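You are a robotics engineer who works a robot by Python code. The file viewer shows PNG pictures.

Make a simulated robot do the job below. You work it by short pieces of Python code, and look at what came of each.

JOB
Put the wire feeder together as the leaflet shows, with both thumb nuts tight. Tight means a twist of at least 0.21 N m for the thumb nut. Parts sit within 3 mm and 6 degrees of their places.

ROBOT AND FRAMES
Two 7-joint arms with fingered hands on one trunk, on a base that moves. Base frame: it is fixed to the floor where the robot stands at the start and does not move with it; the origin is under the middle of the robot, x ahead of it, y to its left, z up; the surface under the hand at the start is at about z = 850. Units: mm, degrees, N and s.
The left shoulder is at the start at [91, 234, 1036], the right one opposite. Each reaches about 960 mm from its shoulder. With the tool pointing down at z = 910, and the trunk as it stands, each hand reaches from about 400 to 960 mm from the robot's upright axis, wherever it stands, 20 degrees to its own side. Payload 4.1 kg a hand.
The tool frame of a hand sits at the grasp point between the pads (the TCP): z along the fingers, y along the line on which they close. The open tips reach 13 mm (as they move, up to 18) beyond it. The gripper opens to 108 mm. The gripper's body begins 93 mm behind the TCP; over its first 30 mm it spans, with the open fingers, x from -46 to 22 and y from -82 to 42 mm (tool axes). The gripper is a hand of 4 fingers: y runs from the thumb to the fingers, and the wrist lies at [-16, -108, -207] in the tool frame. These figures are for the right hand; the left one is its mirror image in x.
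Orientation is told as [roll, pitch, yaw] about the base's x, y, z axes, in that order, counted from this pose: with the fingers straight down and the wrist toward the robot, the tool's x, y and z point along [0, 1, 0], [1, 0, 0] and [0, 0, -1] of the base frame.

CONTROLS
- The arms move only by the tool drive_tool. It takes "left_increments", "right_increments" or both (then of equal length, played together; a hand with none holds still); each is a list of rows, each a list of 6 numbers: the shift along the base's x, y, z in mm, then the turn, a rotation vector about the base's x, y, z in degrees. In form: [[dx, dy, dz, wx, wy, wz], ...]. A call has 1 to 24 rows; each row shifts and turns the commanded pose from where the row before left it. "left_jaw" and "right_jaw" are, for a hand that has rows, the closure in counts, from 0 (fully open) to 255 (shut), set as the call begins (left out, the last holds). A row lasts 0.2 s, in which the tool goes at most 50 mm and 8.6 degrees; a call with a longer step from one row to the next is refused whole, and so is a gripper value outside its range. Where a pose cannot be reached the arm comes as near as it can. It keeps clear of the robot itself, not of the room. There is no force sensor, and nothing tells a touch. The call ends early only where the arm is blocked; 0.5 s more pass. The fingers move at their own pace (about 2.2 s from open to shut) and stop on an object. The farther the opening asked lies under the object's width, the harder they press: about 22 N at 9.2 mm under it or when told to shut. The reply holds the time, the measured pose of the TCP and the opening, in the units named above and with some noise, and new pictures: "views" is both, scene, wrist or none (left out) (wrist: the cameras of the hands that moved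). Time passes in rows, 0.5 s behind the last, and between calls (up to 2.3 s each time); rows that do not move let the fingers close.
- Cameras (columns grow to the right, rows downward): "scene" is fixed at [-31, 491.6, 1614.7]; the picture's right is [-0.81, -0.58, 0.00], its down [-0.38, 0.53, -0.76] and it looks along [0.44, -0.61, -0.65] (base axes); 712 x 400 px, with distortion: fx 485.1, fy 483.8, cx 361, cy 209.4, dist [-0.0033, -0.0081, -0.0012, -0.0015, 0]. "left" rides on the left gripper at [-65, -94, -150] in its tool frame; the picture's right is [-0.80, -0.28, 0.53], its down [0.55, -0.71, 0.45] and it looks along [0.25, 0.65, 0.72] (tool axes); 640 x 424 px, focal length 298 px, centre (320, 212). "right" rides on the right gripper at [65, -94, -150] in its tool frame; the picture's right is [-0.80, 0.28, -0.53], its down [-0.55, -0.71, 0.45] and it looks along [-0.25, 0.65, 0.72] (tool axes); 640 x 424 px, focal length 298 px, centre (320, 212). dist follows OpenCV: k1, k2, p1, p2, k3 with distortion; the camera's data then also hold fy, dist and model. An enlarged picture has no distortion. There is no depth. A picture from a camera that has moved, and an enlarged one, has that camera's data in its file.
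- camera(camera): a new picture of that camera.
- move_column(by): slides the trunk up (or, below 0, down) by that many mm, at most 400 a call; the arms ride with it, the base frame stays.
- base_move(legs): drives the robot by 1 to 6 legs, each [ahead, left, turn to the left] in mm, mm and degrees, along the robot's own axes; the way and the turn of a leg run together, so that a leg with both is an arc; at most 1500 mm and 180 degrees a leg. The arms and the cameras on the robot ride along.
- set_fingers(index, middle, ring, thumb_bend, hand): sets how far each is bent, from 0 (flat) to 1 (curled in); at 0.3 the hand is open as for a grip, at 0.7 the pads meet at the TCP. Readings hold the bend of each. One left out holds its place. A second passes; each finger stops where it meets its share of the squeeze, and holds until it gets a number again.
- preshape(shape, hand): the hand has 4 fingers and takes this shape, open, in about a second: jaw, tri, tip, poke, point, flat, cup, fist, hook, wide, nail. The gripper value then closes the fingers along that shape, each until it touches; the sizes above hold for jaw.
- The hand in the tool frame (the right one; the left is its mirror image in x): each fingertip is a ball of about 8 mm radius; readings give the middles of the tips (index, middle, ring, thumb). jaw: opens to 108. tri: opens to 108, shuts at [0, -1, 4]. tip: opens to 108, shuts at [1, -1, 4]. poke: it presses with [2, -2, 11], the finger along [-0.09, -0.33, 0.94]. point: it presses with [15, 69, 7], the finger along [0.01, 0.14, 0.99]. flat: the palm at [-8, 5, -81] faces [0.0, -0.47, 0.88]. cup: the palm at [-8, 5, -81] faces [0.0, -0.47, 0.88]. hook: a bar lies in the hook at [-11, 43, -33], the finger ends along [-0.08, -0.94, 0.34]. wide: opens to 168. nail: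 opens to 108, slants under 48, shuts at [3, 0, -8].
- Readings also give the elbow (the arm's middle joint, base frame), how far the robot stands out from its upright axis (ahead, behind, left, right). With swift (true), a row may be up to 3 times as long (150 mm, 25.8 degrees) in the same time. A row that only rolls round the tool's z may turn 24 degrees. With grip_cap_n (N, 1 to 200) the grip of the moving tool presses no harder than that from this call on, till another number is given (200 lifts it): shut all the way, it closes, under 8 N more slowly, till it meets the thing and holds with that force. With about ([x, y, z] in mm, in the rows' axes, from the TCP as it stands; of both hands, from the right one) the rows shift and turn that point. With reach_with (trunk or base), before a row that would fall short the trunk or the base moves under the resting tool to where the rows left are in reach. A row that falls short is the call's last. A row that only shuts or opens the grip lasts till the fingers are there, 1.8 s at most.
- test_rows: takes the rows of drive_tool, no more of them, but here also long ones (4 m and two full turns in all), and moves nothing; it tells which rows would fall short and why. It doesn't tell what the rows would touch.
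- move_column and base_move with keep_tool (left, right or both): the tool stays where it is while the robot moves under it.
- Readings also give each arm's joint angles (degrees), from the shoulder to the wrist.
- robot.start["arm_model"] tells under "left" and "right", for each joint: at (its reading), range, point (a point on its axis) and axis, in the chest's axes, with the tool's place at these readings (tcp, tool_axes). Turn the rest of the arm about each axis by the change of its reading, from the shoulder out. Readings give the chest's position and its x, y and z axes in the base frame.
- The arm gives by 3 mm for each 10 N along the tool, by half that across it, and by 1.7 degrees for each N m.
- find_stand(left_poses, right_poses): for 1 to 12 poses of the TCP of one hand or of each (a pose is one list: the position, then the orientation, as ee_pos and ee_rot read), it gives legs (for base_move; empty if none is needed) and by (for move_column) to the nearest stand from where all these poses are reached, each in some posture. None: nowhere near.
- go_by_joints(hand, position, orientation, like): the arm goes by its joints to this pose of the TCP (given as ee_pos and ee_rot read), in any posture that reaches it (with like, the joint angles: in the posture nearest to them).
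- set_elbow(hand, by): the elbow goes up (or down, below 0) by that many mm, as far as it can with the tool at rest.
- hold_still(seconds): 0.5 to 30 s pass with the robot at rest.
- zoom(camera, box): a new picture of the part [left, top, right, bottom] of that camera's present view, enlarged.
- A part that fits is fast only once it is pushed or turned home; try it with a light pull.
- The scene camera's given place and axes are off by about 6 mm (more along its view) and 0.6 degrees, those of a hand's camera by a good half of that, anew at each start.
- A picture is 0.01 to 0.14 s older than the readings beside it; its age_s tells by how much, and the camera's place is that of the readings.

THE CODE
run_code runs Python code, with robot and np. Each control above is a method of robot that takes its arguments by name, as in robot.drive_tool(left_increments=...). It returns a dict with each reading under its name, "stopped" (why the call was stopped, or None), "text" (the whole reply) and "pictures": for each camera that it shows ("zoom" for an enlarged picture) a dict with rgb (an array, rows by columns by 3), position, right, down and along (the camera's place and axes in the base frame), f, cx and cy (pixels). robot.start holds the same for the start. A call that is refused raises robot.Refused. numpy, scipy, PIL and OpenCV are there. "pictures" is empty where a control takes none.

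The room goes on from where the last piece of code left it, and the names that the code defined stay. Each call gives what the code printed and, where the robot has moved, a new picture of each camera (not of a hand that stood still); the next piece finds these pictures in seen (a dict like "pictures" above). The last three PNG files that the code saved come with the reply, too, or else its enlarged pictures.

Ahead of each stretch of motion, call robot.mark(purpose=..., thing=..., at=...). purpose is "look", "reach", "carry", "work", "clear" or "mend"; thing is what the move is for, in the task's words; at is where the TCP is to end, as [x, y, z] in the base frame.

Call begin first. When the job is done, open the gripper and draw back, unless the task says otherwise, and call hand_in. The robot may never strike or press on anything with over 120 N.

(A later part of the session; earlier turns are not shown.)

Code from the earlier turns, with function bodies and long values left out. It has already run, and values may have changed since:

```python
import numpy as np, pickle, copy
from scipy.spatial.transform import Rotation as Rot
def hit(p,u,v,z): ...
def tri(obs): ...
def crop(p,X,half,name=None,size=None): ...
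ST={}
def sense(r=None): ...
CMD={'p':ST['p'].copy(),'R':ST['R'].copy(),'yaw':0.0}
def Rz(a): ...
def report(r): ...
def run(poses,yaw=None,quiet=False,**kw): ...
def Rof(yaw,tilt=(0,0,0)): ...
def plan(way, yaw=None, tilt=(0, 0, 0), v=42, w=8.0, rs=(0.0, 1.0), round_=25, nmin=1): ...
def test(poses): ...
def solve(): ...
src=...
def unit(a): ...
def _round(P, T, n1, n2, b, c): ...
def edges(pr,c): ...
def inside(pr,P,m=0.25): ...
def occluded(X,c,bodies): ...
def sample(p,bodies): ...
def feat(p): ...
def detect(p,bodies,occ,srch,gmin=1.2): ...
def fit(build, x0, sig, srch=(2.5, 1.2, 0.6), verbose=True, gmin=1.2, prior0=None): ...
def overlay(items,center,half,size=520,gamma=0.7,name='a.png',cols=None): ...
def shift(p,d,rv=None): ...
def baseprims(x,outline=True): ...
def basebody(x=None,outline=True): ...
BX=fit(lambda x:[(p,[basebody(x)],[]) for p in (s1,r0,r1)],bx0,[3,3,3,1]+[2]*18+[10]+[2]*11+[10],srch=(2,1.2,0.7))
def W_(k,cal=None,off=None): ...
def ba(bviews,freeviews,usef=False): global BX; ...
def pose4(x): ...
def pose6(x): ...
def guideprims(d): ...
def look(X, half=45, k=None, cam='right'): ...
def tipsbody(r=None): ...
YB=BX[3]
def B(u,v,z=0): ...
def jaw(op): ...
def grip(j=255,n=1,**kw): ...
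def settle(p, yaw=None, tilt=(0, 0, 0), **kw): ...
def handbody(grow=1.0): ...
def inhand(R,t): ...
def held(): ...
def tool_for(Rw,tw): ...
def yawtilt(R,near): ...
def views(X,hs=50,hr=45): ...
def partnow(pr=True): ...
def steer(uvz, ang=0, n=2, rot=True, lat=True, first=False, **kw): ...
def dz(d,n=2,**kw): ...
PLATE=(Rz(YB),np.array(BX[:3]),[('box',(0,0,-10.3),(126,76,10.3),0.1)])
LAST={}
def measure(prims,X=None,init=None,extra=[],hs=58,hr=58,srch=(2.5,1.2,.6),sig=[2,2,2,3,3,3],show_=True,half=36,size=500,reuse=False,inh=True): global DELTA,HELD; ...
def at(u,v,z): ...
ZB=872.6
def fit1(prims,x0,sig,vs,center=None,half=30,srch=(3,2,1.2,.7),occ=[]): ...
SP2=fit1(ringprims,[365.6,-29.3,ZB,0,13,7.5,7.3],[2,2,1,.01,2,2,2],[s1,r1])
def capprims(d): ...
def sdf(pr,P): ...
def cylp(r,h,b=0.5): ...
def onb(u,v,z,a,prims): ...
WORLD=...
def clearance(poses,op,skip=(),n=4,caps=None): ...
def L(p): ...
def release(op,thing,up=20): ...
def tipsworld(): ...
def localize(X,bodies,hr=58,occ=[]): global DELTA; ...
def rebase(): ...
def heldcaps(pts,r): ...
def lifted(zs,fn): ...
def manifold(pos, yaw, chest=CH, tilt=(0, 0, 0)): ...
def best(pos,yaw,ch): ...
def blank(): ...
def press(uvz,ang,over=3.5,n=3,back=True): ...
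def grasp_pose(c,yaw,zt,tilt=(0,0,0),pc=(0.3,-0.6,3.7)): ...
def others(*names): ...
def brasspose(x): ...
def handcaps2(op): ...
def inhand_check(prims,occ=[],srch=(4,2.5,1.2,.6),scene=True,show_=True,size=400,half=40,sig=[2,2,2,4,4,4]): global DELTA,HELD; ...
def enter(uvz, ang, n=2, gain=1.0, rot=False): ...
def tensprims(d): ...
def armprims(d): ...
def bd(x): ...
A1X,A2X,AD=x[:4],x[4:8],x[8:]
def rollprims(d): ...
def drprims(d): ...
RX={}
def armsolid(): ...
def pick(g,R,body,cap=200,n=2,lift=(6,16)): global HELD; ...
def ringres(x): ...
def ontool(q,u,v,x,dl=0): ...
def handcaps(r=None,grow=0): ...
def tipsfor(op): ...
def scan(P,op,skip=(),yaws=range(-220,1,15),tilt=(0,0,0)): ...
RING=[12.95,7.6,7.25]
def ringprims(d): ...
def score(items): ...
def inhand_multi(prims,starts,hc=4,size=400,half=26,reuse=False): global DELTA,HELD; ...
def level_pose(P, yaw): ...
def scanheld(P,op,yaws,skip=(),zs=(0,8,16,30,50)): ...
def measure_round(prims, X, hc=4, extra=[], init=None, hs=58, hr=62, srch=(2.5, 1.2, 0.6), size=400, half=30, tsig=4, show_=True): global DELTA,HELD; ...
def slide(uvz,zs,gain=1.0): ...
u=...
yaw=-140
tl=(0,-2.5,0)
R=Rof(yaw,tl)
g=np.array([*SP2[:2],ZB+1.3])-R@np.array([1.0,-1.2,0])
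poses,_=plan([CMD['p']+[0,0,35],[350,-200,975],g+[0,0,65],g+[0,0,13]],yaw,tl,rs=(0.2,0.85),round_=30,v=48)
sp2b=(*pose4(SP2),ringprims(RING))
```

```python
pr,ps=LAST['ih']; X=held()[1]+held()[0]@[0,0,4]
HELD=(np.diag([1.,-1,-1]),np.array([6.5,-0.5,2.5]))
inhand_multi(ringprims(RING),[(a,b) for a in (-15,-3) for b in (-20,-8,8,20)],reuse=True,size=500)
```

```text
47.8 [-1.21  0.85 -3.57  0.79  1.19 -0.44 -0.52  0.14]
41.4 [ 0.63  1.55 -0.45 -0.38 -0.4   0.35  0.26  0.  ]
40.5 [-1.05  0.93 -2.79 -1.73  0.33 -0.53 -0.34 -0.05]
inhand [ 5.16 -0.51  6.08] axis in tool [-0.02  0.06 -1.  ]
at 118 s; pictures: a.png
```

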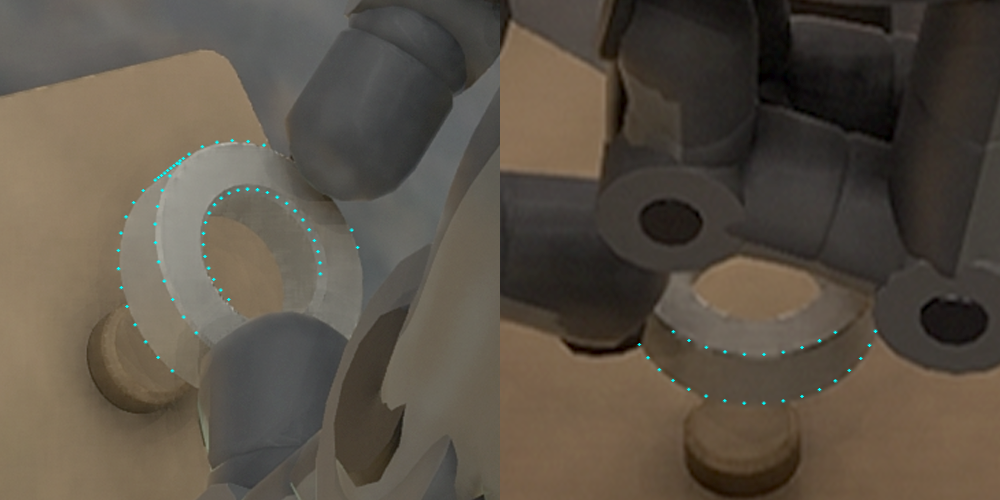

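```python
h0=HELD[1].copy(); r=robot.hold_still(seconds=1.5); sense(r); report(r)
inhand_multi(ringprims(RING),[(0,0),(-4,3)],size=300); print(HELD[1]-h0)
scanheld(B(42,-20,3),29,range(-125,-60,5))
```

```text
t 119.6 stop None | tcp [361.83 -26.91 899.72] rpy [  -0.06   -2.5  -139.68] | cmd-diff [-2.3   2.66  1.77] [0.05 0.04 0.31] | open 14.8 tips [1.9, 15.0, -7.0] [1.0, -16.3, -9.2] q [ 106.   53. -113.  104.  -59.   96.   17.]
59.9 [-0.42  0.03 -0.69  1.76  0.64 -0.02 -0.67  0.47]
59.6 [-0.42  0.03 -0.69  1.85  0.57 -0.02 -0.66  0.46]
inhand [ 4.83 -0.31  6.78] axis in tool [-0.01  0.07 -1.  ]
[-0.33  0.2   0.7 ]
-125 ('base11', -5.3, 'ix prox'); -120 ('base11', -1.7, 'ix prox'); -115 ('base11', 2.4, 'ix prox'); -110 ('base5', 6.1, 'ix tip'); -105 ('base5', 6.1, 'ix tip'); -100 ('base11', 3.7, 'ring prox'); -95 ('base11', 1.5, 'ring prox'); -90 ('base11', 0.2, 'ring prox'); -85 ('base11', -0.1, 'ring prox'); -80 ('base11', 0.7, 'ring prox'); -75 ('brass', 1.2, 'th tip'); -70 ('brass', -1.7, 'th tip'); -65 ('brass', -4.6, 'th tip');
at 120 s; pictures: scene, a.png
```

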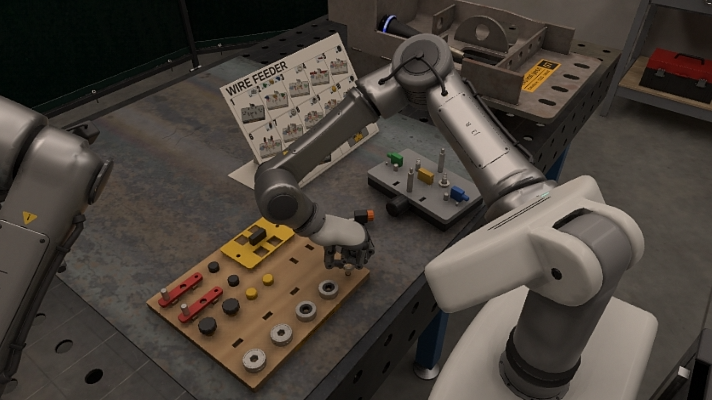

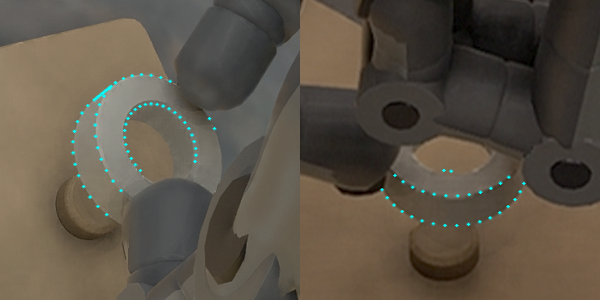

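```python
def ease(poses,n=2):
    # gentle arrival: split the last step and stay for a moment
    (p0,R0_),(p1,R1)=poses[-2],poses[-1]; rv=Rot.from_matrix(R1@R0_.T).as_rotvec()
    return poses[:-1]+[(p0+(p1-p0)*.75,Rot.from_rotvec(rv*.75).as_matrix()@R0_)]+[poses[-1]]*n
rebase(); del WORLD['sp2']
p,R=level_pose(B(42,-20,38.5),YB-108); yaw,tl=yawtilt(R,-120)
poses,_=plan([CMD['p']+[0,-10,50],[445,-230,990],p+[0,0,45],p],yaw,tl,rs=(0.05,0.8),round_=35,v=34); poses=ease(poses)
print(test(poses+[(p-[0,0,30],R)]),clearance(poses,0,caps=handcaps2(24)))
robot.mark(purpose='carry',thing='spacer',at=L(p))
r=run(poses,yaw)
u,e,sp=measure_round(ringprims(RING),B(42,-20,36),extra=others('brass','green'))
```

```text
every row is in reach
right fingertips at the last pose, as now bent (base frame): [[407.0, -402.0, 922.0], [408.0, -378.0, 976.0], [394.0, -366.0, 983.0], [421.0, -374.0, 922.0]] [('base11', 13.9, 'ix mid', 15), ('base12', 14.5, 'ix mid', 15), ('base6', 16.5, 'ix tip', 15), ('base5', 24.7, 'th tip', 15)]
t 124.0 stop None | tcp [ 409.39 -388.3   944.41] rpy [  -0.69   -4.22 -118.64] | cmd-diff [-1.16  0.69 -1.04] [ 0.04 -0.04  0.1 ] | open 14.7 tips [1.9, 15.0, -7.0] [1.0, -16.3, -9.2] q [ 112.   86. -126.   89.  -95.  100.  -47.]
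MEAS uvz [ 42.5  -18.77  38.07] lean u,v [-2.35  0.2 ] spin 31.8 sd [0.08 0.11 0.12 0.66 0.64 0.01] | true-cmd [-0.19  1.27 -0.98] inhand [ 5.7  -0.56  6.2 ] n [64, 71]
at 124 s; pictures: scene, right, a.png
```

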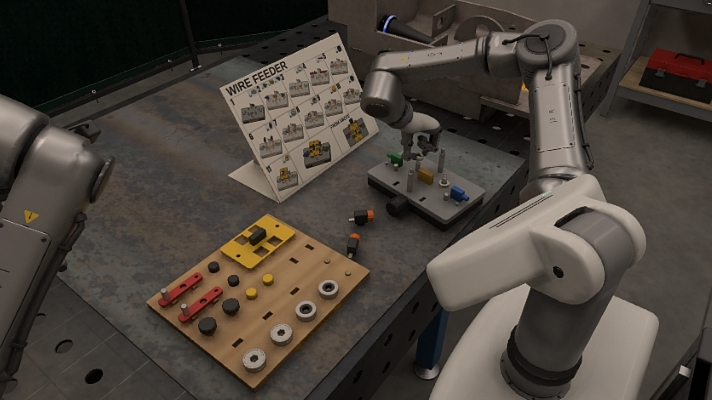

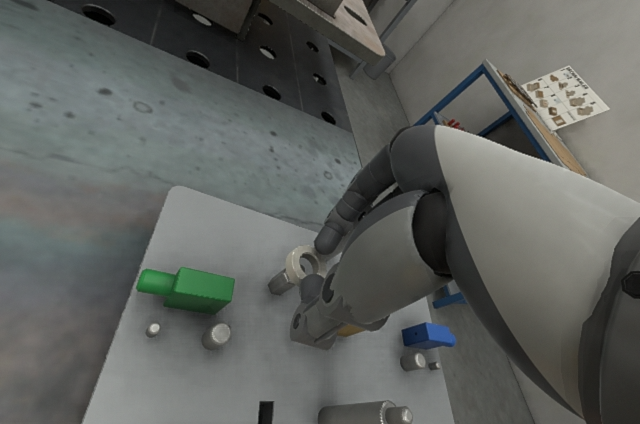

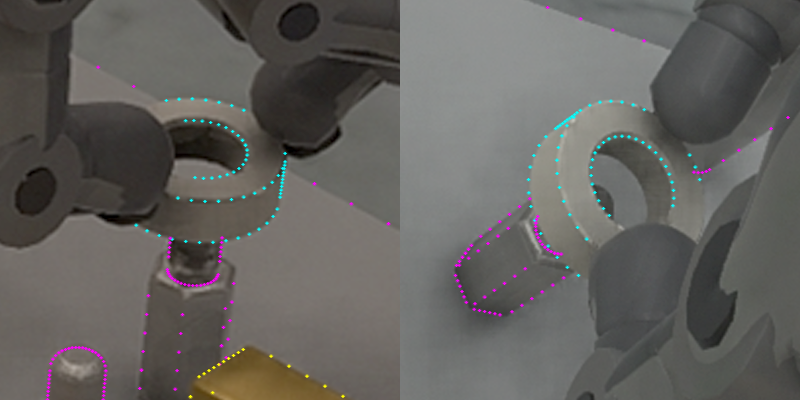

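```python
def slide(uvz,zs,gain=1.0,level=False,spin=0,first=False):
    R,t=held(); t=t+DELTA; o=ST['p']+DELTA; dR=np.eye(3)
    if level: dR=Rot.from_rotvec(np.cross(R[:,2],[0,0,1.])).as_matrix()
    dR=Rz(spin)@dR; dp=(B(*uvz)-t)*gain; c=CMD['p']+dR@(o-t)-(o-t); z0=t[2]-BX[2]; R2=dR@CMD['R']
    return run([(c+[dp[0],dp[1],z-z0],R2) for z in ([z0] if first else [])+list(zs)],yawtilt(R2,CMD['yaw'])[0],quiet=True)
robot.mark(purpose='carry',thing='spacer',at=L(ST['p']-[0,0,35]))
slide((42,-20,0),[32,26,23,20],level=True)
u,e,sp=measure_round(ringprims(RING),B(42,-20,24),extra=others('brass','green'),size=300)
for z in (1,3,6): print(z,clearance([(ST['p']+DELTA-[0,0,u[2]-z],ST['R'])],0,caps=handcaps2(29),n=3))
```

```text
MEAS uvz [ 42.3  -20.46  20.02] lean u,v [ 5.82 -2.55] spin 31.9 sd [0.1  0.13 0.14 0.89 0.69 0.01] | true-cmd [ 0.53  0.55 -1.02] inhand [ 5.13 -0.54  6.19] n [56, 56]
1 [('base6', 4.4, 'mid mid', 0), ('plate', 4.6, 'th tip', 0), ('base5', 6.4, 'ix tip', 0)]
3 [('base6', 5.9, 'mid mid', 0), ('base5', 6.4, 'ix tip', 0), ('plate', 6.6, 'th tip', 0)]
6 [('base5', 6.4, 'ix tip', 0), ('base11', 8.3, 'ring prox', 0), ('base6', 8.3, 'mid mid', 0)]
at 125 s; pictures: scene, right, a.png
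```

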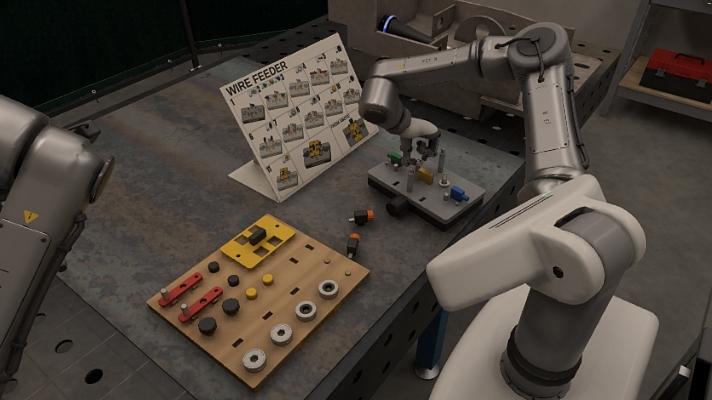

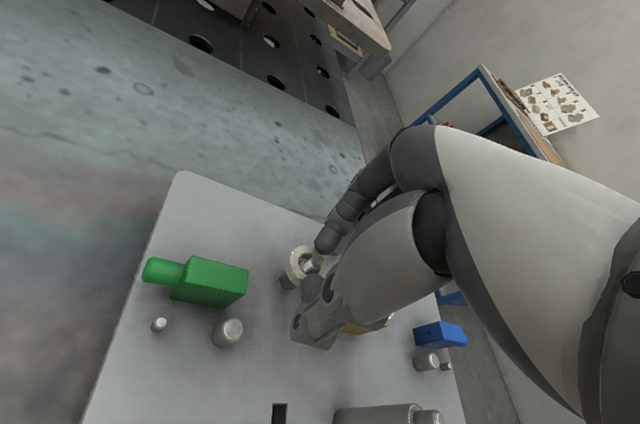

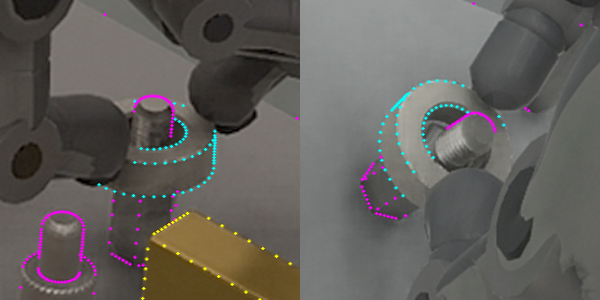

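```python
slide((41.4,-19.7,0),[17,13],first=True)
u,e,sp=measure_round(ringprims(RING),B(42,-20,18),extra=others('brass','green'),size=300,tsig=6)
```

```text
MEAS uvz [ 42.03 -19.51  13.97] lean u,v [ 1.6  -0.06] spin 31.7 sd [0.1  0.11 0.14 0.83 0.72 0.01] | true-cmd [ 0.51  1.33 -0.11] inhand [ 6.05 -0.22  6.11] n [53, 65]
at 126 s; pictures: scene, right, a.png
```

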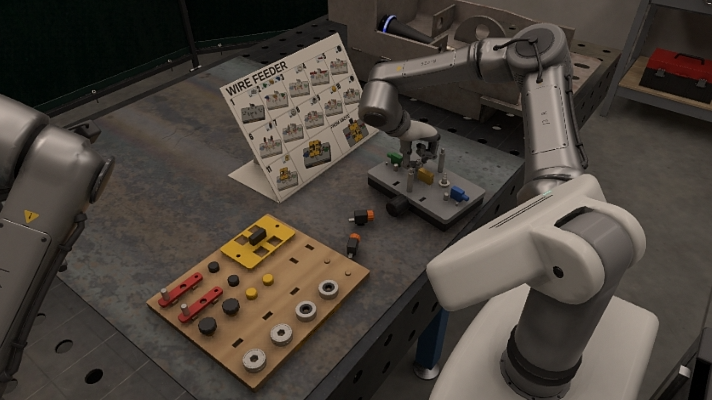

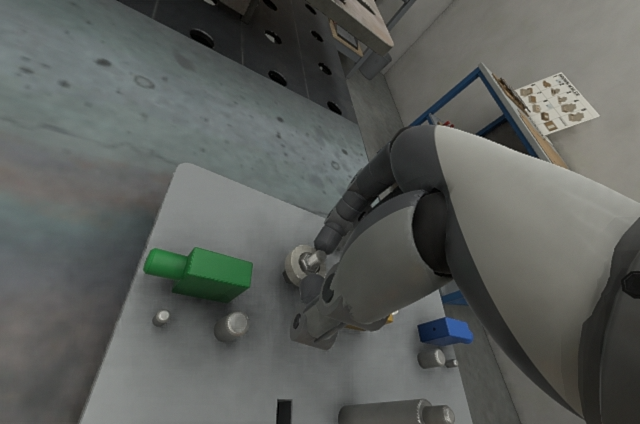

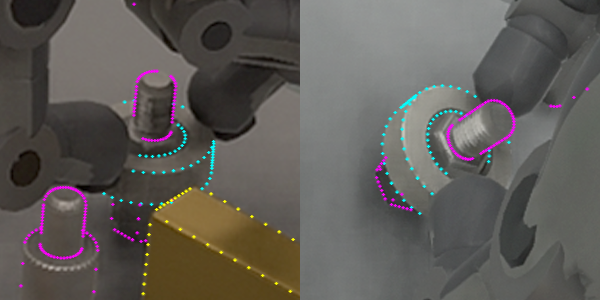

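```python
slide((42,-20,0),[7,2],gain=0.5); rebase()
release(30,'spacer',40)
WORLD['spR']=onb(42,-20,0,0,cylp(13,8))
u,e,sp=measure_round(ringprims(RING),B(42,-20,8),init=(42,-20,0),extra=others('brass','green'),srch=(1.5,1,.6),size=300); rebase()
SHAPE='tip'
def armbody(X): return (*pose4(X),armprims(AD)+[('line',[(-43,10,0),(35,10,0)],12),('line',[(-43,-10,0),(35,-10,0)],12),('caps',np.array([-44.,0,4]),np.array([36.,0,4]),0.1)])
TL=(0,-2.0,0)
def armgrasp(X,yaw,xl=-13,zl=5.0):
    Rb,tb=pose4(X); R=Rof(yaw,TL); return tb+Rb@[xl,0,zl]-R@np.array([0.3,-0.7,3.7]),R
yaw=A2X[3]-90; g,R=armgrasp(A2X,yaw)
print(clearance([(g+[0,0,z],R) for z in (0,5,15)],0,caps=handcaps2(31),n=5))
H=(R.T@pose4(A2X)[0],R.T@(A2X[:3]-g)); Rw=Rz(YB)@H[0].T; pw=B(80,20,5)-Rw@H[1]
print(clearance([(pw+[0,0,z],Rw) for z in (0,5,15,30)],0,caps=handcaps2(28),n=6))
```

```text
t 128.9 stop None | tcp [ 409.6  -389.64  949.03] rpy [  -2.87   -4.91 -118.47] | cmd-diff [-2.53 -0.72  1.55] [-0.16 -0.07  0.09] | open 31.9 tips [0.3, 23.5, -7.9] [-0.2, -24.1, -8.9] q [ 111.   86. -124.   88.  -94.  102.  -50.]
MEAS uvz [ 42.35 -20.18   0.4 ] lean u,v [0.84 1.07] spin -0.0 sd [0.1  0.09 0.13 0.6  0.72 0.01] | true-cmd [-2.69 -0.54  0.05] inhand [ 8.21 -4.68 46.43] n [54, 94]
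[('nut2', 3.2, 'ix mid', 0), ('board', 3.9, 'th tip', 0), ('arm2', 4.3, 'th tip', 0), ('nut1', 12.5, 'ix mid', 0), ('arm1', 14.3, 'th mid', 0)]
[('plate', 1.5, 'th tip', 0), ('green', 6.5, 'ix tip', 0), ('spR', 9.4, 'ix tip', 0), ('base5', 9.6, 'ix mid', 0), ('base6', 9.7, 'ring mid', 0), ('base7', 11.7, 'th tip', 0)]
at 129 s; pictures: scene, right, a.png
```

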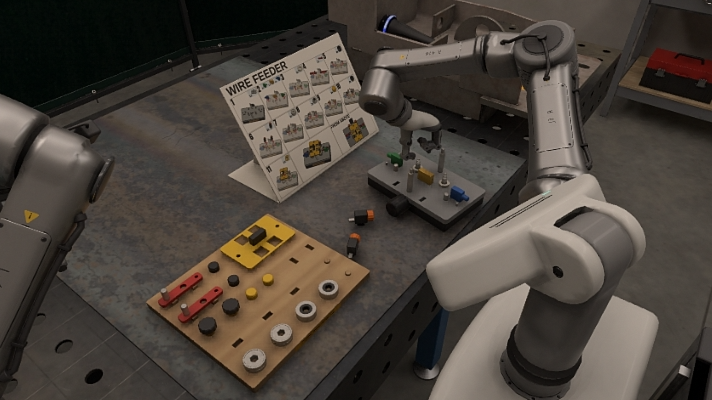

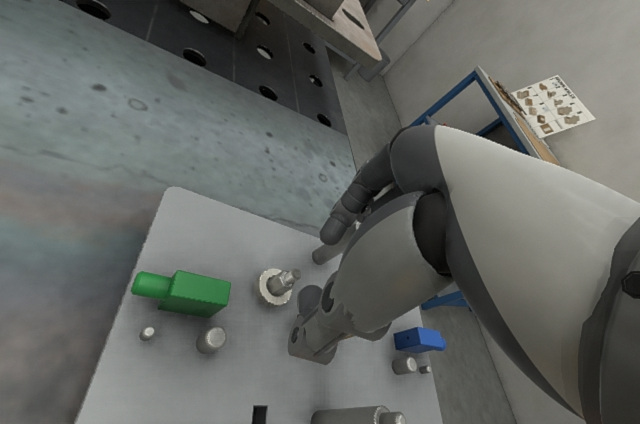

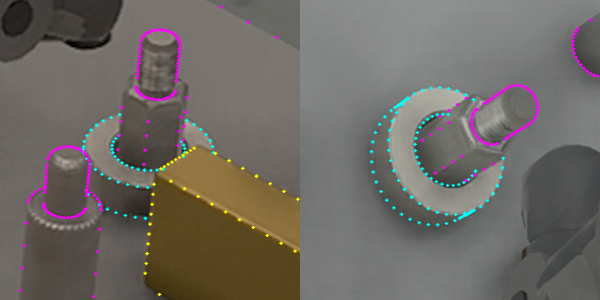

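```python
robot.mark(purpose='reach',thing='red arm',at=L(g))
poses,_=plan([CMD['p']+[0,0,30],CMD['p']+[25,60,55]],-122,v=40); run(poses,-122,quiet=True)
r=robot.preshape(shape='tip',hand='right')
poses,_=plan([[520,120,985],g+[0,0,70],g+[0,0,16]],yaw,TL,rs=(0.0,0.8),round_=30,v=48); poses=ease(poses)
print(test(poses+[(g,R)]),clearance(poses,0,caps=handcaps2(31)))
r=run(poses,yaw,right_jaw=jaw(29),grip_cap_n=200)
a2b=armbody(A2X); a1b=armbody(A1X)
d=localize(A2X[:3]+[0,0,8],[a2b,a1b,WORLD['k1'],WORLD['k2']],hr=90)
overlay(LAST['loc'],A2X[:3],75,size=450)
```

```text
every row is in reach
right fingertips at the last pose, as now bent (base frame): [[480.0, 213.0, 888.0], [547.0, 220.0, 940.0], [552.0, 238.0, 948.0], [601.0, 217.0, 885.0]] [('arm2', 9.9, 'th tip', 14), ('nut2', 10.2, 'ix mid', 14), ('nut1', 17.5, 'ix mid', 14), ('arm1', 19.2, 'th mid', 14)]
t 136.3 stop None | tcp [539.63 209.51 906.61] rpy [  0.06  -2.17 178.4 ] | cmd-diff [-0.38 -1.48  1.77] [-0.05  0.17  0.05] | open 31.5 tips [-0.3, 22.8, 4.0] [-0.3, -23.8, 2.8] q [  99.   12. -114.   29.  -29.  111.   32.]
delta [-0.01  0.32  0.11 -0.03 -0.04  0.02] true-cmd [-0.4  -1.16  1.87] n 370 tips [[516.7  210.76 903.58]
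 [563.29 209.46 903.01]]
at 136 s; pictures: scene, right, a.png
```

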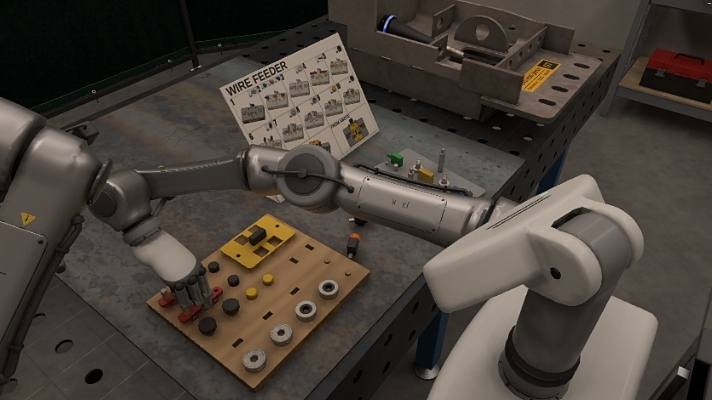

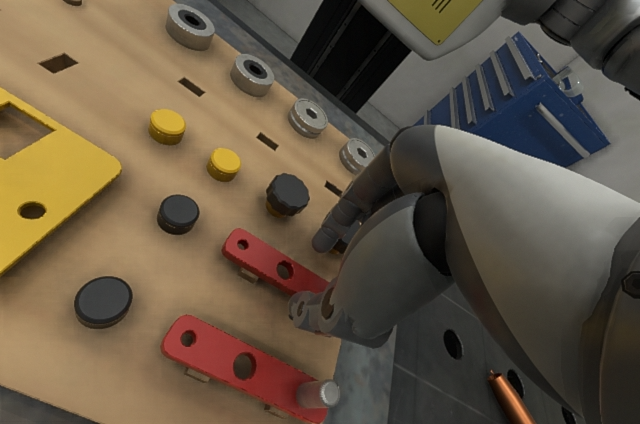

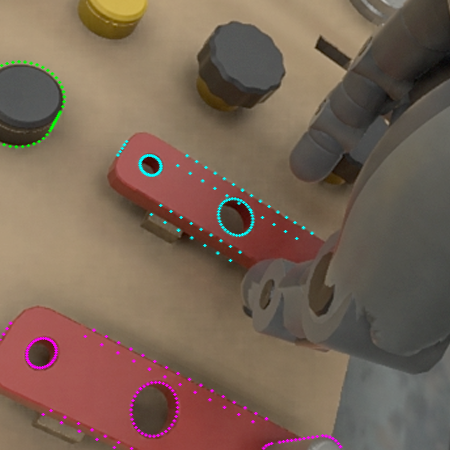

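```python
src=src.replace("if pr[0]=='caps': continue","if pr[0] in('caps','obox'): continue").replace("    if k=='box': \n","    if k in('box','obox'): \n").replace("if pr[0] in('box','cyl','hex','caps')","if pr[0] in('box','obox','cyl','hex','caps')")
exec(src)
ARM=armprims(AD)+[('line',[(-43,10,0),(35,10,0)],12),('line',[(-43,-10,0),(35,-10,0)],12),('obox',(-4,0,4),(45,9.9,3.95),0.1)]
def armbody(X): return (*pose4(X),ARM)
a2b=armbody(A2X); a1b=armbody(A1X)
def soft_rebase(k=0.7): CMD['p']=CMD['p']+k*(ST['p']+DELTA-CMD['p'])
soft_rebase(0.8)
def descend(g,R,n=2):
    c=CMD['p'].copy(); return run([(g*[1,1,0]+[0,0,c[2]+(g[2]-c[2])*a],R) for a in ([.55,.9,1] if n==2 else [1])],yawtilt(R,CMD['yaw'])[0],quiet=True)
descend(g,R)
d=localize(A2X[:3]+[0,0,8],[a2b,a1b,WORLD['k1'],WORLD['k2']],hr=80); print(ST['p']+DELTA-g); blank()
```

```text
delta [-1.35  0.02  0.57 -0.01 -0.02  0.06] true-cmd [0.52 0.99 0.15] n 333 tips [[517.61 212.94 885.88]
 [564.2  211.59 885.27]]
[0.52 0.99 0.15]
at 137 s; pictures: scene, right
```

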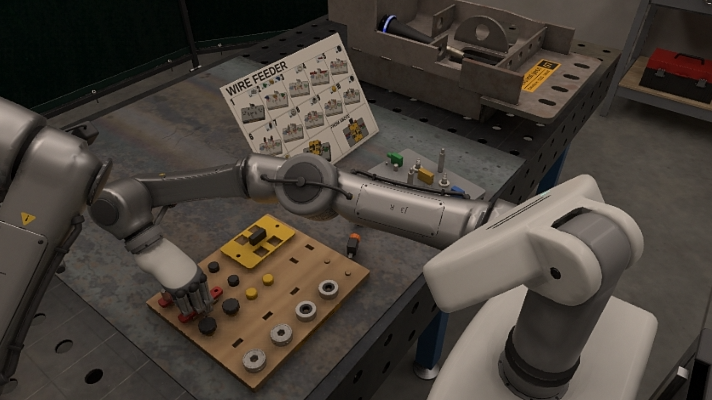

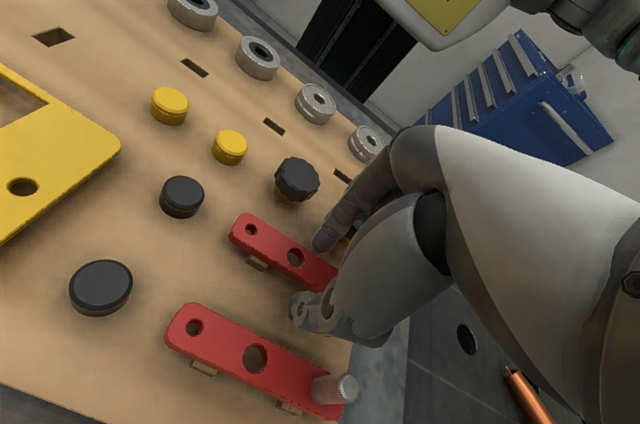

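```python
o=ST['p']+DELTA; HELD=(ST['R'].T@a2b[0],ST['R'].T@(a2b[1]-o))
r=grip(grip_cap_n=16)
robot.mark(purpose='carry',thing='red arm',at=L(pw))
r=run([(CMD['p']+[0,0,z],CMD['R']) for z in (5,12)])
inhand_check(ARM,half=55,size=450,srch=(2.5,1.5,1,.6))
```

```text
t 138.7 stop None | tcp [541.28 211.64 888.54] rpy [  0.09  -2.15 178.4 ] | cmd-diff [ 1.27  0.65 -0.3 ] [-0.08  0.16  0.04] | open 16.9 tips [1.2, 14.4, 4.1] [-0.1, -16.6, 2.2] q [  97.   11. -115.   27.  -29.  110.   31.]
t 139.6 stop None | tcp [541.27 211.53 898.68] rpy [  0.09  -2.23 178.4 ] | cmd-diff [ 1.26  0.54 -2.17] [-0.08  0.24  0.05] | open 15.6 tips [1.9, 13.6, 4.6] [0.0, -17.1, 2.4] q [  98.   11. -114.   28.  -29.  111.   32.]
in hand change [ 1.13 -0.16 -0.61  3.67 -2.71  1.66 -0.04 -0.02  0.01] n [103, 30] inhand [14.42 -1.59  9.45]
at 140 s; pictures: scene, right, a.png
```

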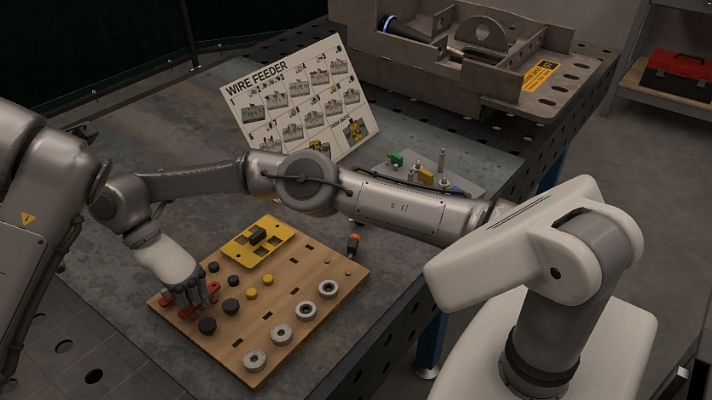

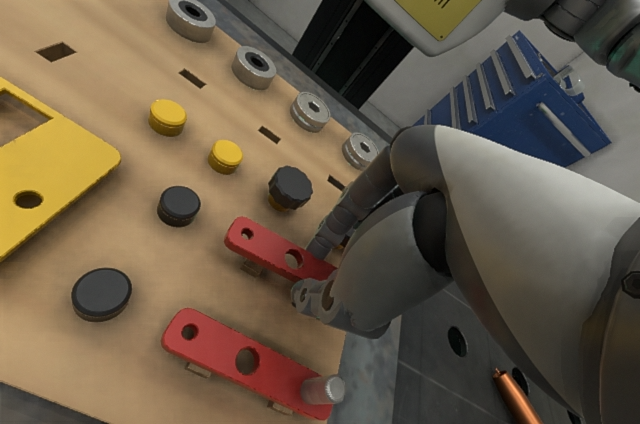

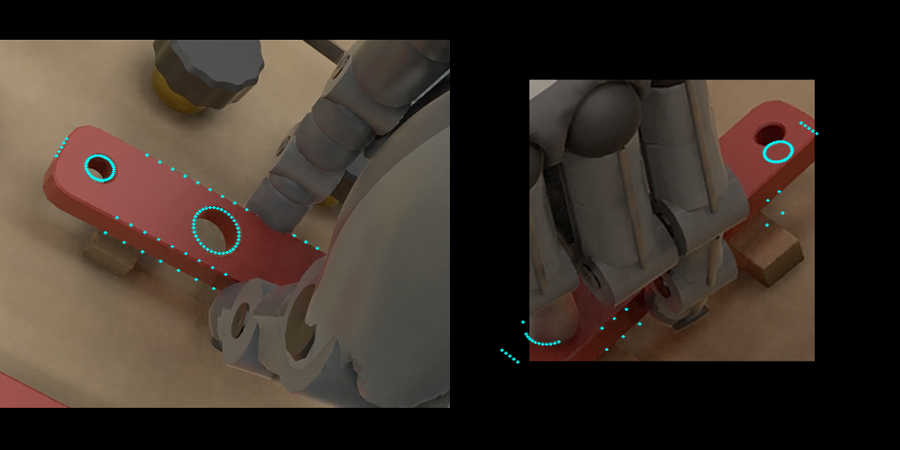

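```python
def inhand_multi6(prims,starts,pc,size=450,half=55,reuse=False,hs=60,hr=50,occ=[]):
    # starts: turns (deg) about the tool axes through the body point pc
    global HELD,DELTA
    R0_,t0=held(); X=t0+R0_@np.array(pc,float)
    if not reuse: LAST['ih']=(look(X,hr),look(X,hs,cam='scene'))
    pr,ps=LAST['ih']; Hb=[handbody(0.5)]+occ; res=[]
    def part(x): Rr=Rot.from_rotvec(ST['R']@x[3:6],degrees=True).as_matrix()@R0_; return (Rr,X+x[:3]-Rr@np.array(pc,float),prims)
    def build(x): return [(pr,[part(x)],Hb),(shift(ps,-x[6:9]),[part(x)],Hb)]
    for s in starts:
        x=fit(build,np.r_[0,0,0,s,0,0,0],[2,2,2,6,6,4,.8,.8,.8],srch=(2.5,1.2,.7),verbose=False); res.append((score(build(x)),x))
    res.sort(key=lambda a:-a[0])
    for s,x in res[:2]: print(round(s,1),x)
    x=res[0][1]; Rw,tw,_=part(x); HELD=inhand(Rw,tw); DELTA=x[6:9]; print('inhand',HELD[1],'world euler',Rot.from_matrix(Rw).as_euler('xyz',degrees=True),tw+DELTA); overlay(build(x),X,half,size=size)
HELD=(ST['R'].T@a2b[0],ST['R'].T@(a2b[1]-o))
inhand_multi6(ARM,[(0,b,0) for b in (-14,-8,-3,3,8,14)],(-14,0,5))
```

```text
81.9 [ 0.32 -0.43  0.09  2.73 -3.72 -1.98 -0.02 -0.31  0.1 ]
76.5 [-0.22 -0.   -0.7   1.29 -7.33  0.25 -0.86 -0.43 -0.54]
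inhand [14.35 -1.49  9.66] world euler [  2.79   3.75 -89.72] [541.96 196.83 889.09]
at 140 s; pictures: a.png
```

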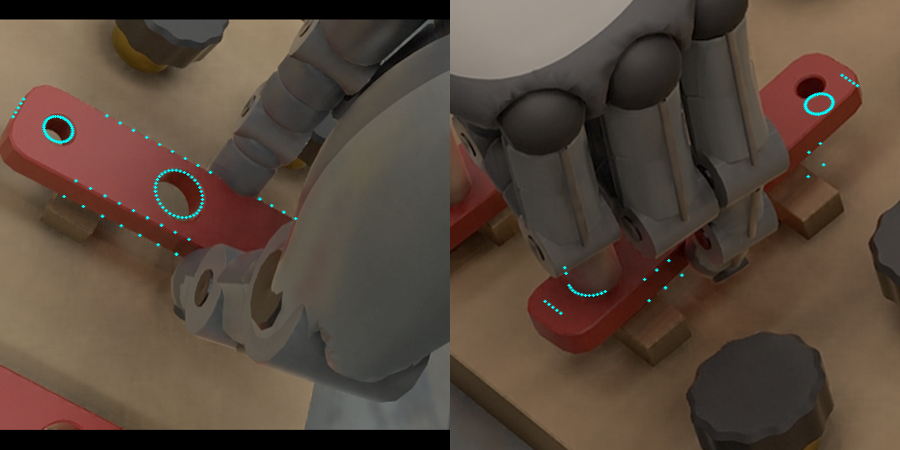

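```python
pr,ps=LAST['ih']; R0_,t0=ST['R']@(ST['R'].T@a2b[0]),ST['p']+(a2b[1]-o); X=t0+R0_@np.array([-14,0,5.])
qa=crop(pr,X,55,size=450); qb=crop(ps,X,55,size=450)
Ph,er=tri([(qa,58,128.5),(qb,811-450,88)]); print(Ph,er,'level would be',t0+R0_@[32,0,8], 'pivot',hit(qa,178,194,(t0+R0_@[0,0,8])[2]+1))
ARM[2]=('line',[(-50,-4,8),(-50,4,8)],5)
HELD=(ST['R'].T@a2b[0],ST['R'].T@(a2b[1]-o))
inhand_multi6(ARM,[(a,b,c) for a in(0,) for b in (2,5) for c in (-4,-2,0,2)],(-14,0,5),reuse=True)
```

```text
[544.24 164.11 898.8 ] [0.07 0.07] level would be [540.02 165.24 897.8 ] pivot [543.11 195.74 898.8 ]
122.4 [ 1.13 -0.82  0.82  0.35  0.03 -3.93  0.11 -0.53  0.36]
121.3 [ 1.11 -0.84  0.79  0.41  0.05 -3.93  0.13 -0.51  0.37]
inhand [15.03 -2.53  8.01] world euler [  0.34   0.11 -87.72] [543.18 195.9  890.95]
at 140 s; pictures: a.png
```

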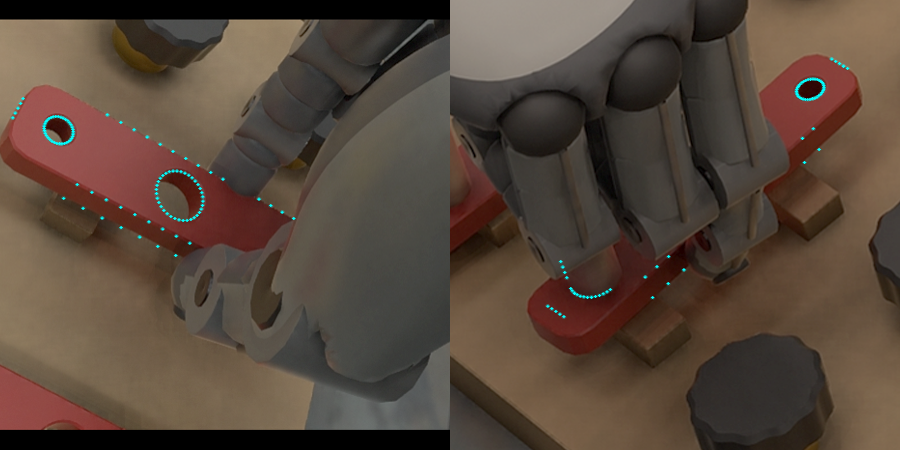

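```python
ARM[2]=('line',[(-54,-4,8),(-54,4,8)],5); ARM[-1]=('obox',(-6,0,4),(47,9.9,3.95),0.1)
def armsolid(): return [('box',(-6,0,4),(48,10,4),0.5),('cyl',(-38,0,21),2,6,13,2)]
soft_rebase(0.5); del WORLD['arm2']
p,R=tool_for(Rz(YB),B(80,20,20.5)); yaw,tl=yawtilt(R,-100); print(yaw,tl)
poses,_=plan([CMD['p']+[0,-5,55],[500,-200,980],p+[0,0,42],p],yaw,tl,rs=(0.08,0.8),round_=30,v=40); poses=ease(poses)
AC=lambda:heldcaps([((-48,-6,4),(36,-6,4)),((-48,6,4),(36,6,4))],4.5)
print(test(poses),clearance(poses,0,caps=handcaps2(18)),clearance(poses,0,caps=AC()))
robot.mark(purpose='carry',thing='red arm',at=L(p))
r=run(poses,yaw)
u,e=measure(ARM,B(72,20,22),extra=others('green'),hs=65,hr=62,half=55,size=500)
```

```text
-104.64764333017698 [ 0.22 -2.57  0.  ]
every row is in reach
right fingertips at the last pose, as now bent (base frame): [[444.0, -369.0, 925.0], [437.0, -349.0, 991.0], [420.0, -341.0, 999.0], [449.0, -340.0, 924.0]] [('green', 9.5, 'ix tip', 18), ('base7', 9.6, 'th tip', 18), ('base6', 10.1, 'ix mid', 18), ('base5', 11.8, 'ix mid', 18)] [('green', 2.6, 'ix tip', 18), ('base7', 4.3, 'ix mid', 18), ('brass', 9.9, 'ix tip', 18), ('base8', 12.1, 'ix mid', 18)]
t 144.6 stop None | tcp [ 444.91 -357.8   928.92] rpy [  -0.08   -2.72 -104.47] | cmd-diff [ 0.62 -0.27  0.26] [-0.07  0.33  0.16] | open 14.9 tips [1.3, 12.6, 4.3] [-0.2, -16.8, 2.6] q [ 112.   83. -124.   93.  -98.   92.  -52.]
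MEAS uvz [80.38 19.77 19.14] rot [ 1.29 -6.69  1.43] sd [0.22 0.32 0.32 0.78 0.42 0.36] | delta [-1.3   0.21 -1.63] [0.01 0.07 0.04] true-cmd [-0.68 -0.06 -1.37] inhand [16.11 -2.52  7.91] n [59, 47]
at 145 s; pictures: scene, right, a.png
```

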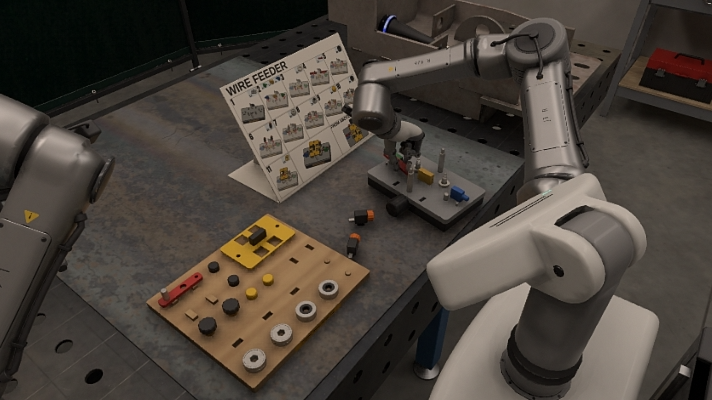

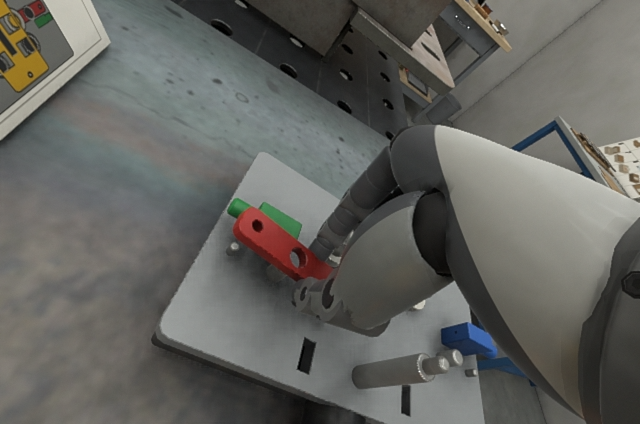

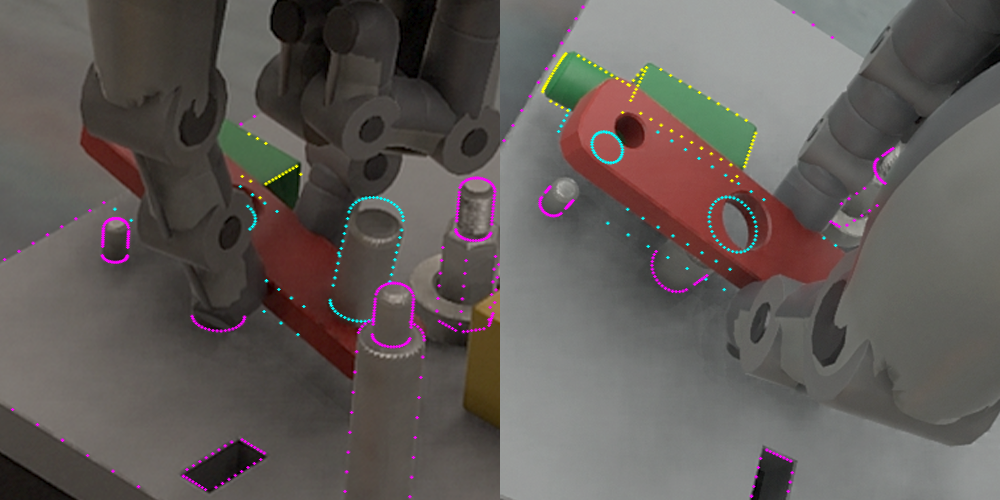

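```python
H_before=HELD
def measure_multi(prims,X,pc,starts,extra=[],reuse=False,hs=65,hr=62,half=55,size=500):
    global HELD,DELTA
    if not reuse: LAST['v']=views(X,hs,hr)
    ps,pr=LAST['v']; H=[handbody(0.5),PLATE]; fixed=[basebody()]+extra; R0_,t0=held(); pc=np.array(pc,float)
    d0=fit(lambda x:[(shift(pr,x[:3],x[3:]),fixed,H+[(R0_,t0,prims)])],np.zeros(6),[1.5]*3+[.15]*3,srch=(3,1.5,.8),verbose=False)
    cc=t0+d0[:3]+R0_@pc; pr2=shift(pr,d0[:3],d0[3:]); res=[]
    def part(x): Rr=Rot.from_rotvec(ST['R']@x[3:6],degrees=True).as_matrix()@R0_; return (Rr,cc+x[:3]-Rr@pc,prims)
    def build(x): return [(ps,[part(x)],H+fixed),(pr2,[part(x)],H+fixed)]
    for s in starts:
        x=fit(build,np.r_[0,0,0,s],[2,2,2,4,6,4],srch=(2.5,1.2,.7),verbose=False); res.append((score(build(x)),x))
    res.sort(key=lambda a:-a[0]); print([(round(s),x.round(1).tolist()) for s,x in res[:2]])
    x=res[0][1]; Rw,tw,_=part(x); DELTA=d0[:3].copy(); HELD=inhand(Rw,tw-DELTA)
    u=Rz(-YB)@(tw-BX[:3]); e=Rot.from_matrix(Rz(-YB)@Rw).as_euler('xyz',degrees=True)
    print('MEAS uvz',u,'rot',e,'true-cmd',ST['p']+DELTA-CMD['p'],'inhand',HELD[1]); overlay([(a,b+fixed,H) for a,b,c in build(x)],X,half,size=size); return u,e
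u,e=measure_multi(ARM,B(72,20,22),(-14,0,5),[(0,b,c) for b in (4,8,12,16) for c in (0,3)],extra=others('green'),reuse=True)
```

```text
[(120, [-0.8, 0.7, 2.1, -2.3, 4.5, 3.9]), (118, [-0.8, 0.6, 2.2, -2.5, 4.5, 3.9])]
MEAS uvz [79.69 19.19 22.33] rot [ -1.35 -11.2   -1.88] true-cmd [-0.64 -0.1  -1.46] inhand [15.42 -1.78  4.67]
at 145 s; pictures: a.png
```

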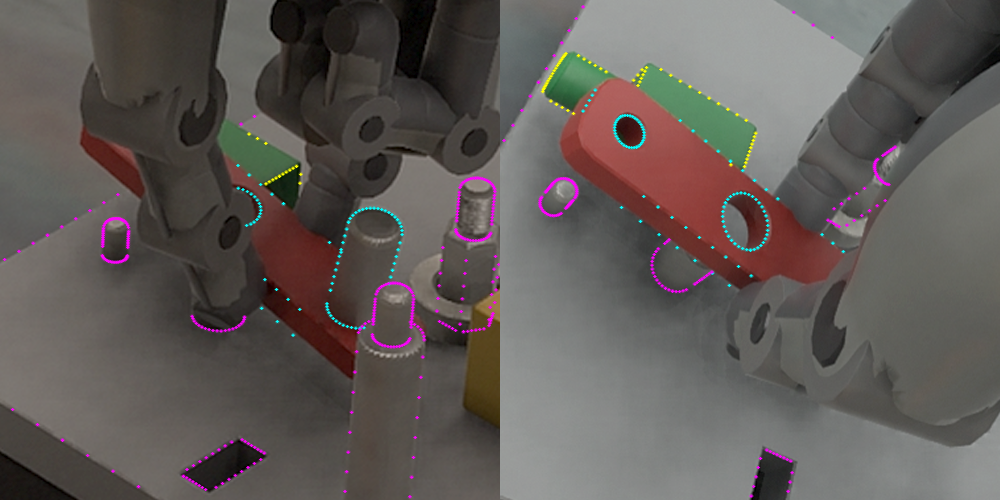

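```python
ARM[3]=('line',[(44,-4,8),(44,4,8)],5)
def steerR(uvz,eul,n=2,first=True,gain=1.0):
    R,t=held(); t=t+DELTA; dR=Rz(YB)@Rot.from_euler('xyz',eul,degrees=True).as_matrix()@R.T; o=ST['p']+DELTA
    rv=Rot.from_matrix(dR).as_rotvec(); dt=B(*uvz)-t; dt[:2]*=gain; poses=[]
    for i in range(1,n+1):
        a=i/n; b=min(1,i/max(n-1,1)) if first else a; Ri=Rot.from_rotvec(rv*b).as_matrix()
        poses.append((CMD['p']+Ri@(o-t)-(o-t)+dt*[b,b,a],Ri@CMD['R']))
    return run(poses,yawtilt(poses[-1][1],CMD['yaw'])[0],quiet=True)
robot.mark(purpose='carry',thing='red arm',at=L(ST['p']-[0,0,15]))
steerR((80,20,18.5),(0,2.5,0),n=3)
u,e=measure_multi(ARM,B(72,20,20),(-14,0,5),[(0,0,0),(0,2.5,0)],extra=others('green'),size=400)
```

```text
[(118, [-0.1, 0.1, 0.3, 0.1, -0.2, -0.3]), (117, [-0.1, 0.1, 0.3, 0.1, -0.2, -0.3])]
MEAS uvz [80.11 21.66 19.66] rot [0.31 2.29 0.27] true-cmd [-0.21  1.33 -0.63] inhand [15.26 -1.93  4.45]
at 146 s; pictures: scene, right, a.png
```

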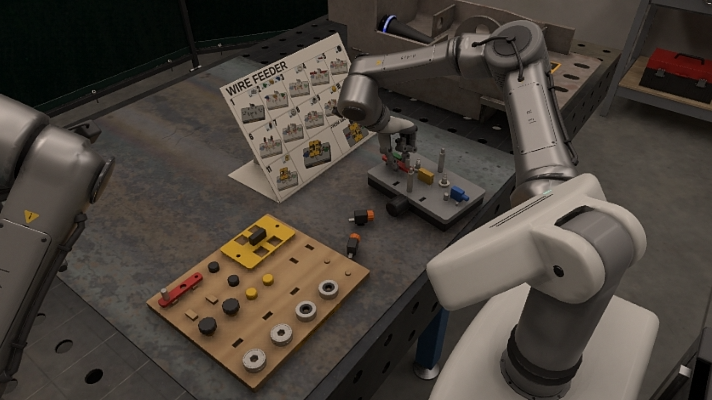

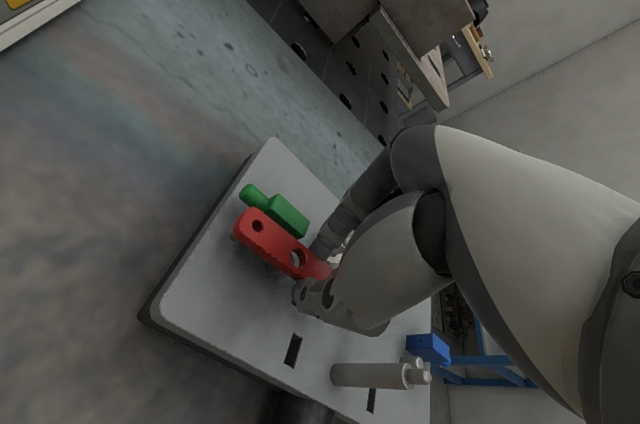

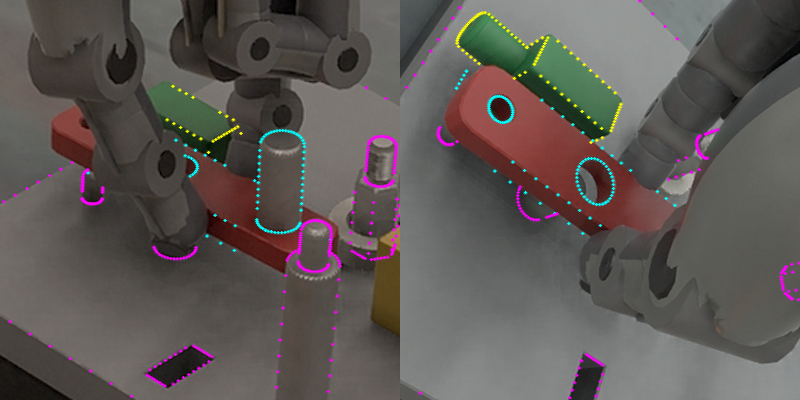

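```python
steerR((80,20,19.0),(0,0,0),n=1,gain=0.9)
u,e=measure_multi(ARM,B(72,20,20),(-14,0,5),[(0,0,0)],extra=others('green'),size=300)
if np.hypot(u[0]-80,u[1]-20)<1.2:
    steerR((80,20,13.5),(0,0,0),n=3,gain=0.6)
    u,e=measure_multi(ARM,B(72,20,16),(-14,0,5),[(0,0,0),(0,3,0),(0,-3,0)],extra=others('green'),size=400)
```

```text
[(113, [0.1, -0.4, -0.1, -0.3, 0.0, 0.1])]
MEAS uvz [80.44 19.07 17.62] rot [-0.39 -0.05  0.18] true-cmd [-0.1  0.6 -1.9] inhand [15.48 -1.5   4.54]
[(113, [0.3, 0.1, -0.1, 0.5, 0.5, -0.2]), (113, [0.3, 0.1, -0.1, 0.5, 0.5, -0.2])]
MEAS uvz [79.95 20.28 14.61] rot [ 0.53 -0.36 -0.  ] true-cmd [-0.5   1.11 -0.79] inhand [15.73 -1.76  4.44]
at 147 s; pictures: scene, right, a.png
```

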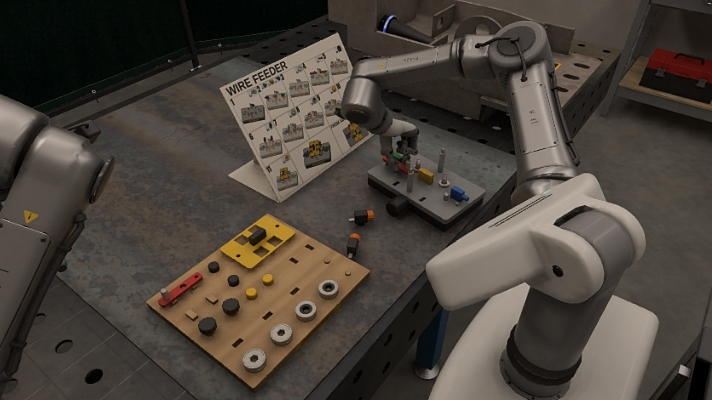

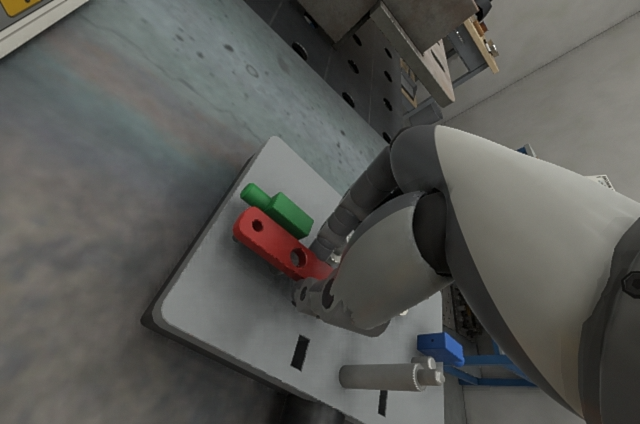

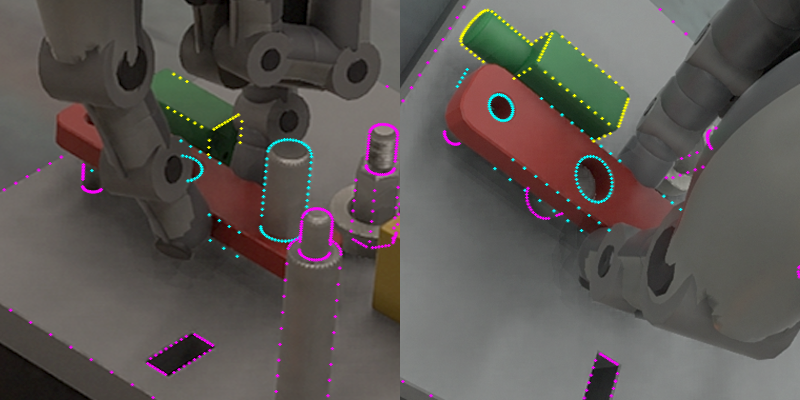

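```python
print(clearance([(ST['p']+DELTA-[0,0,u[2]-5],ST['R'])],0,caps=handcaps2(26),n=3))
steerR((80,20,5.5),(0,0,0),n=4,gain=0.5)
u,e=measure_multi(ARM,B(72,20,10),(-14,0,5),[(0,0,0),(0,3,0),(0,-3,0)],extra=others('green'),size=400)
```

```text
[('plate', 0.8, 'th tip', 0), ('spR', 7.3, 'ix tip', 0), ('green', 8.1, 'ix mid', 0)]
[(95, [-0.5, -0.5, -0.1, -0.2, 1.0, 0.0]), (95, [-0.5, -0.5, -0.1, -0.1, 1.0, 0.1])]
MEAS uvz [79.95 20.01  6.07] rot [-0.08 -1.06  0.09] true-cmd [-0.15  1.47 -0.38] inhand [15.43 -1.16  4.38]
at 148 s; pictures: scene, right, a.png
```

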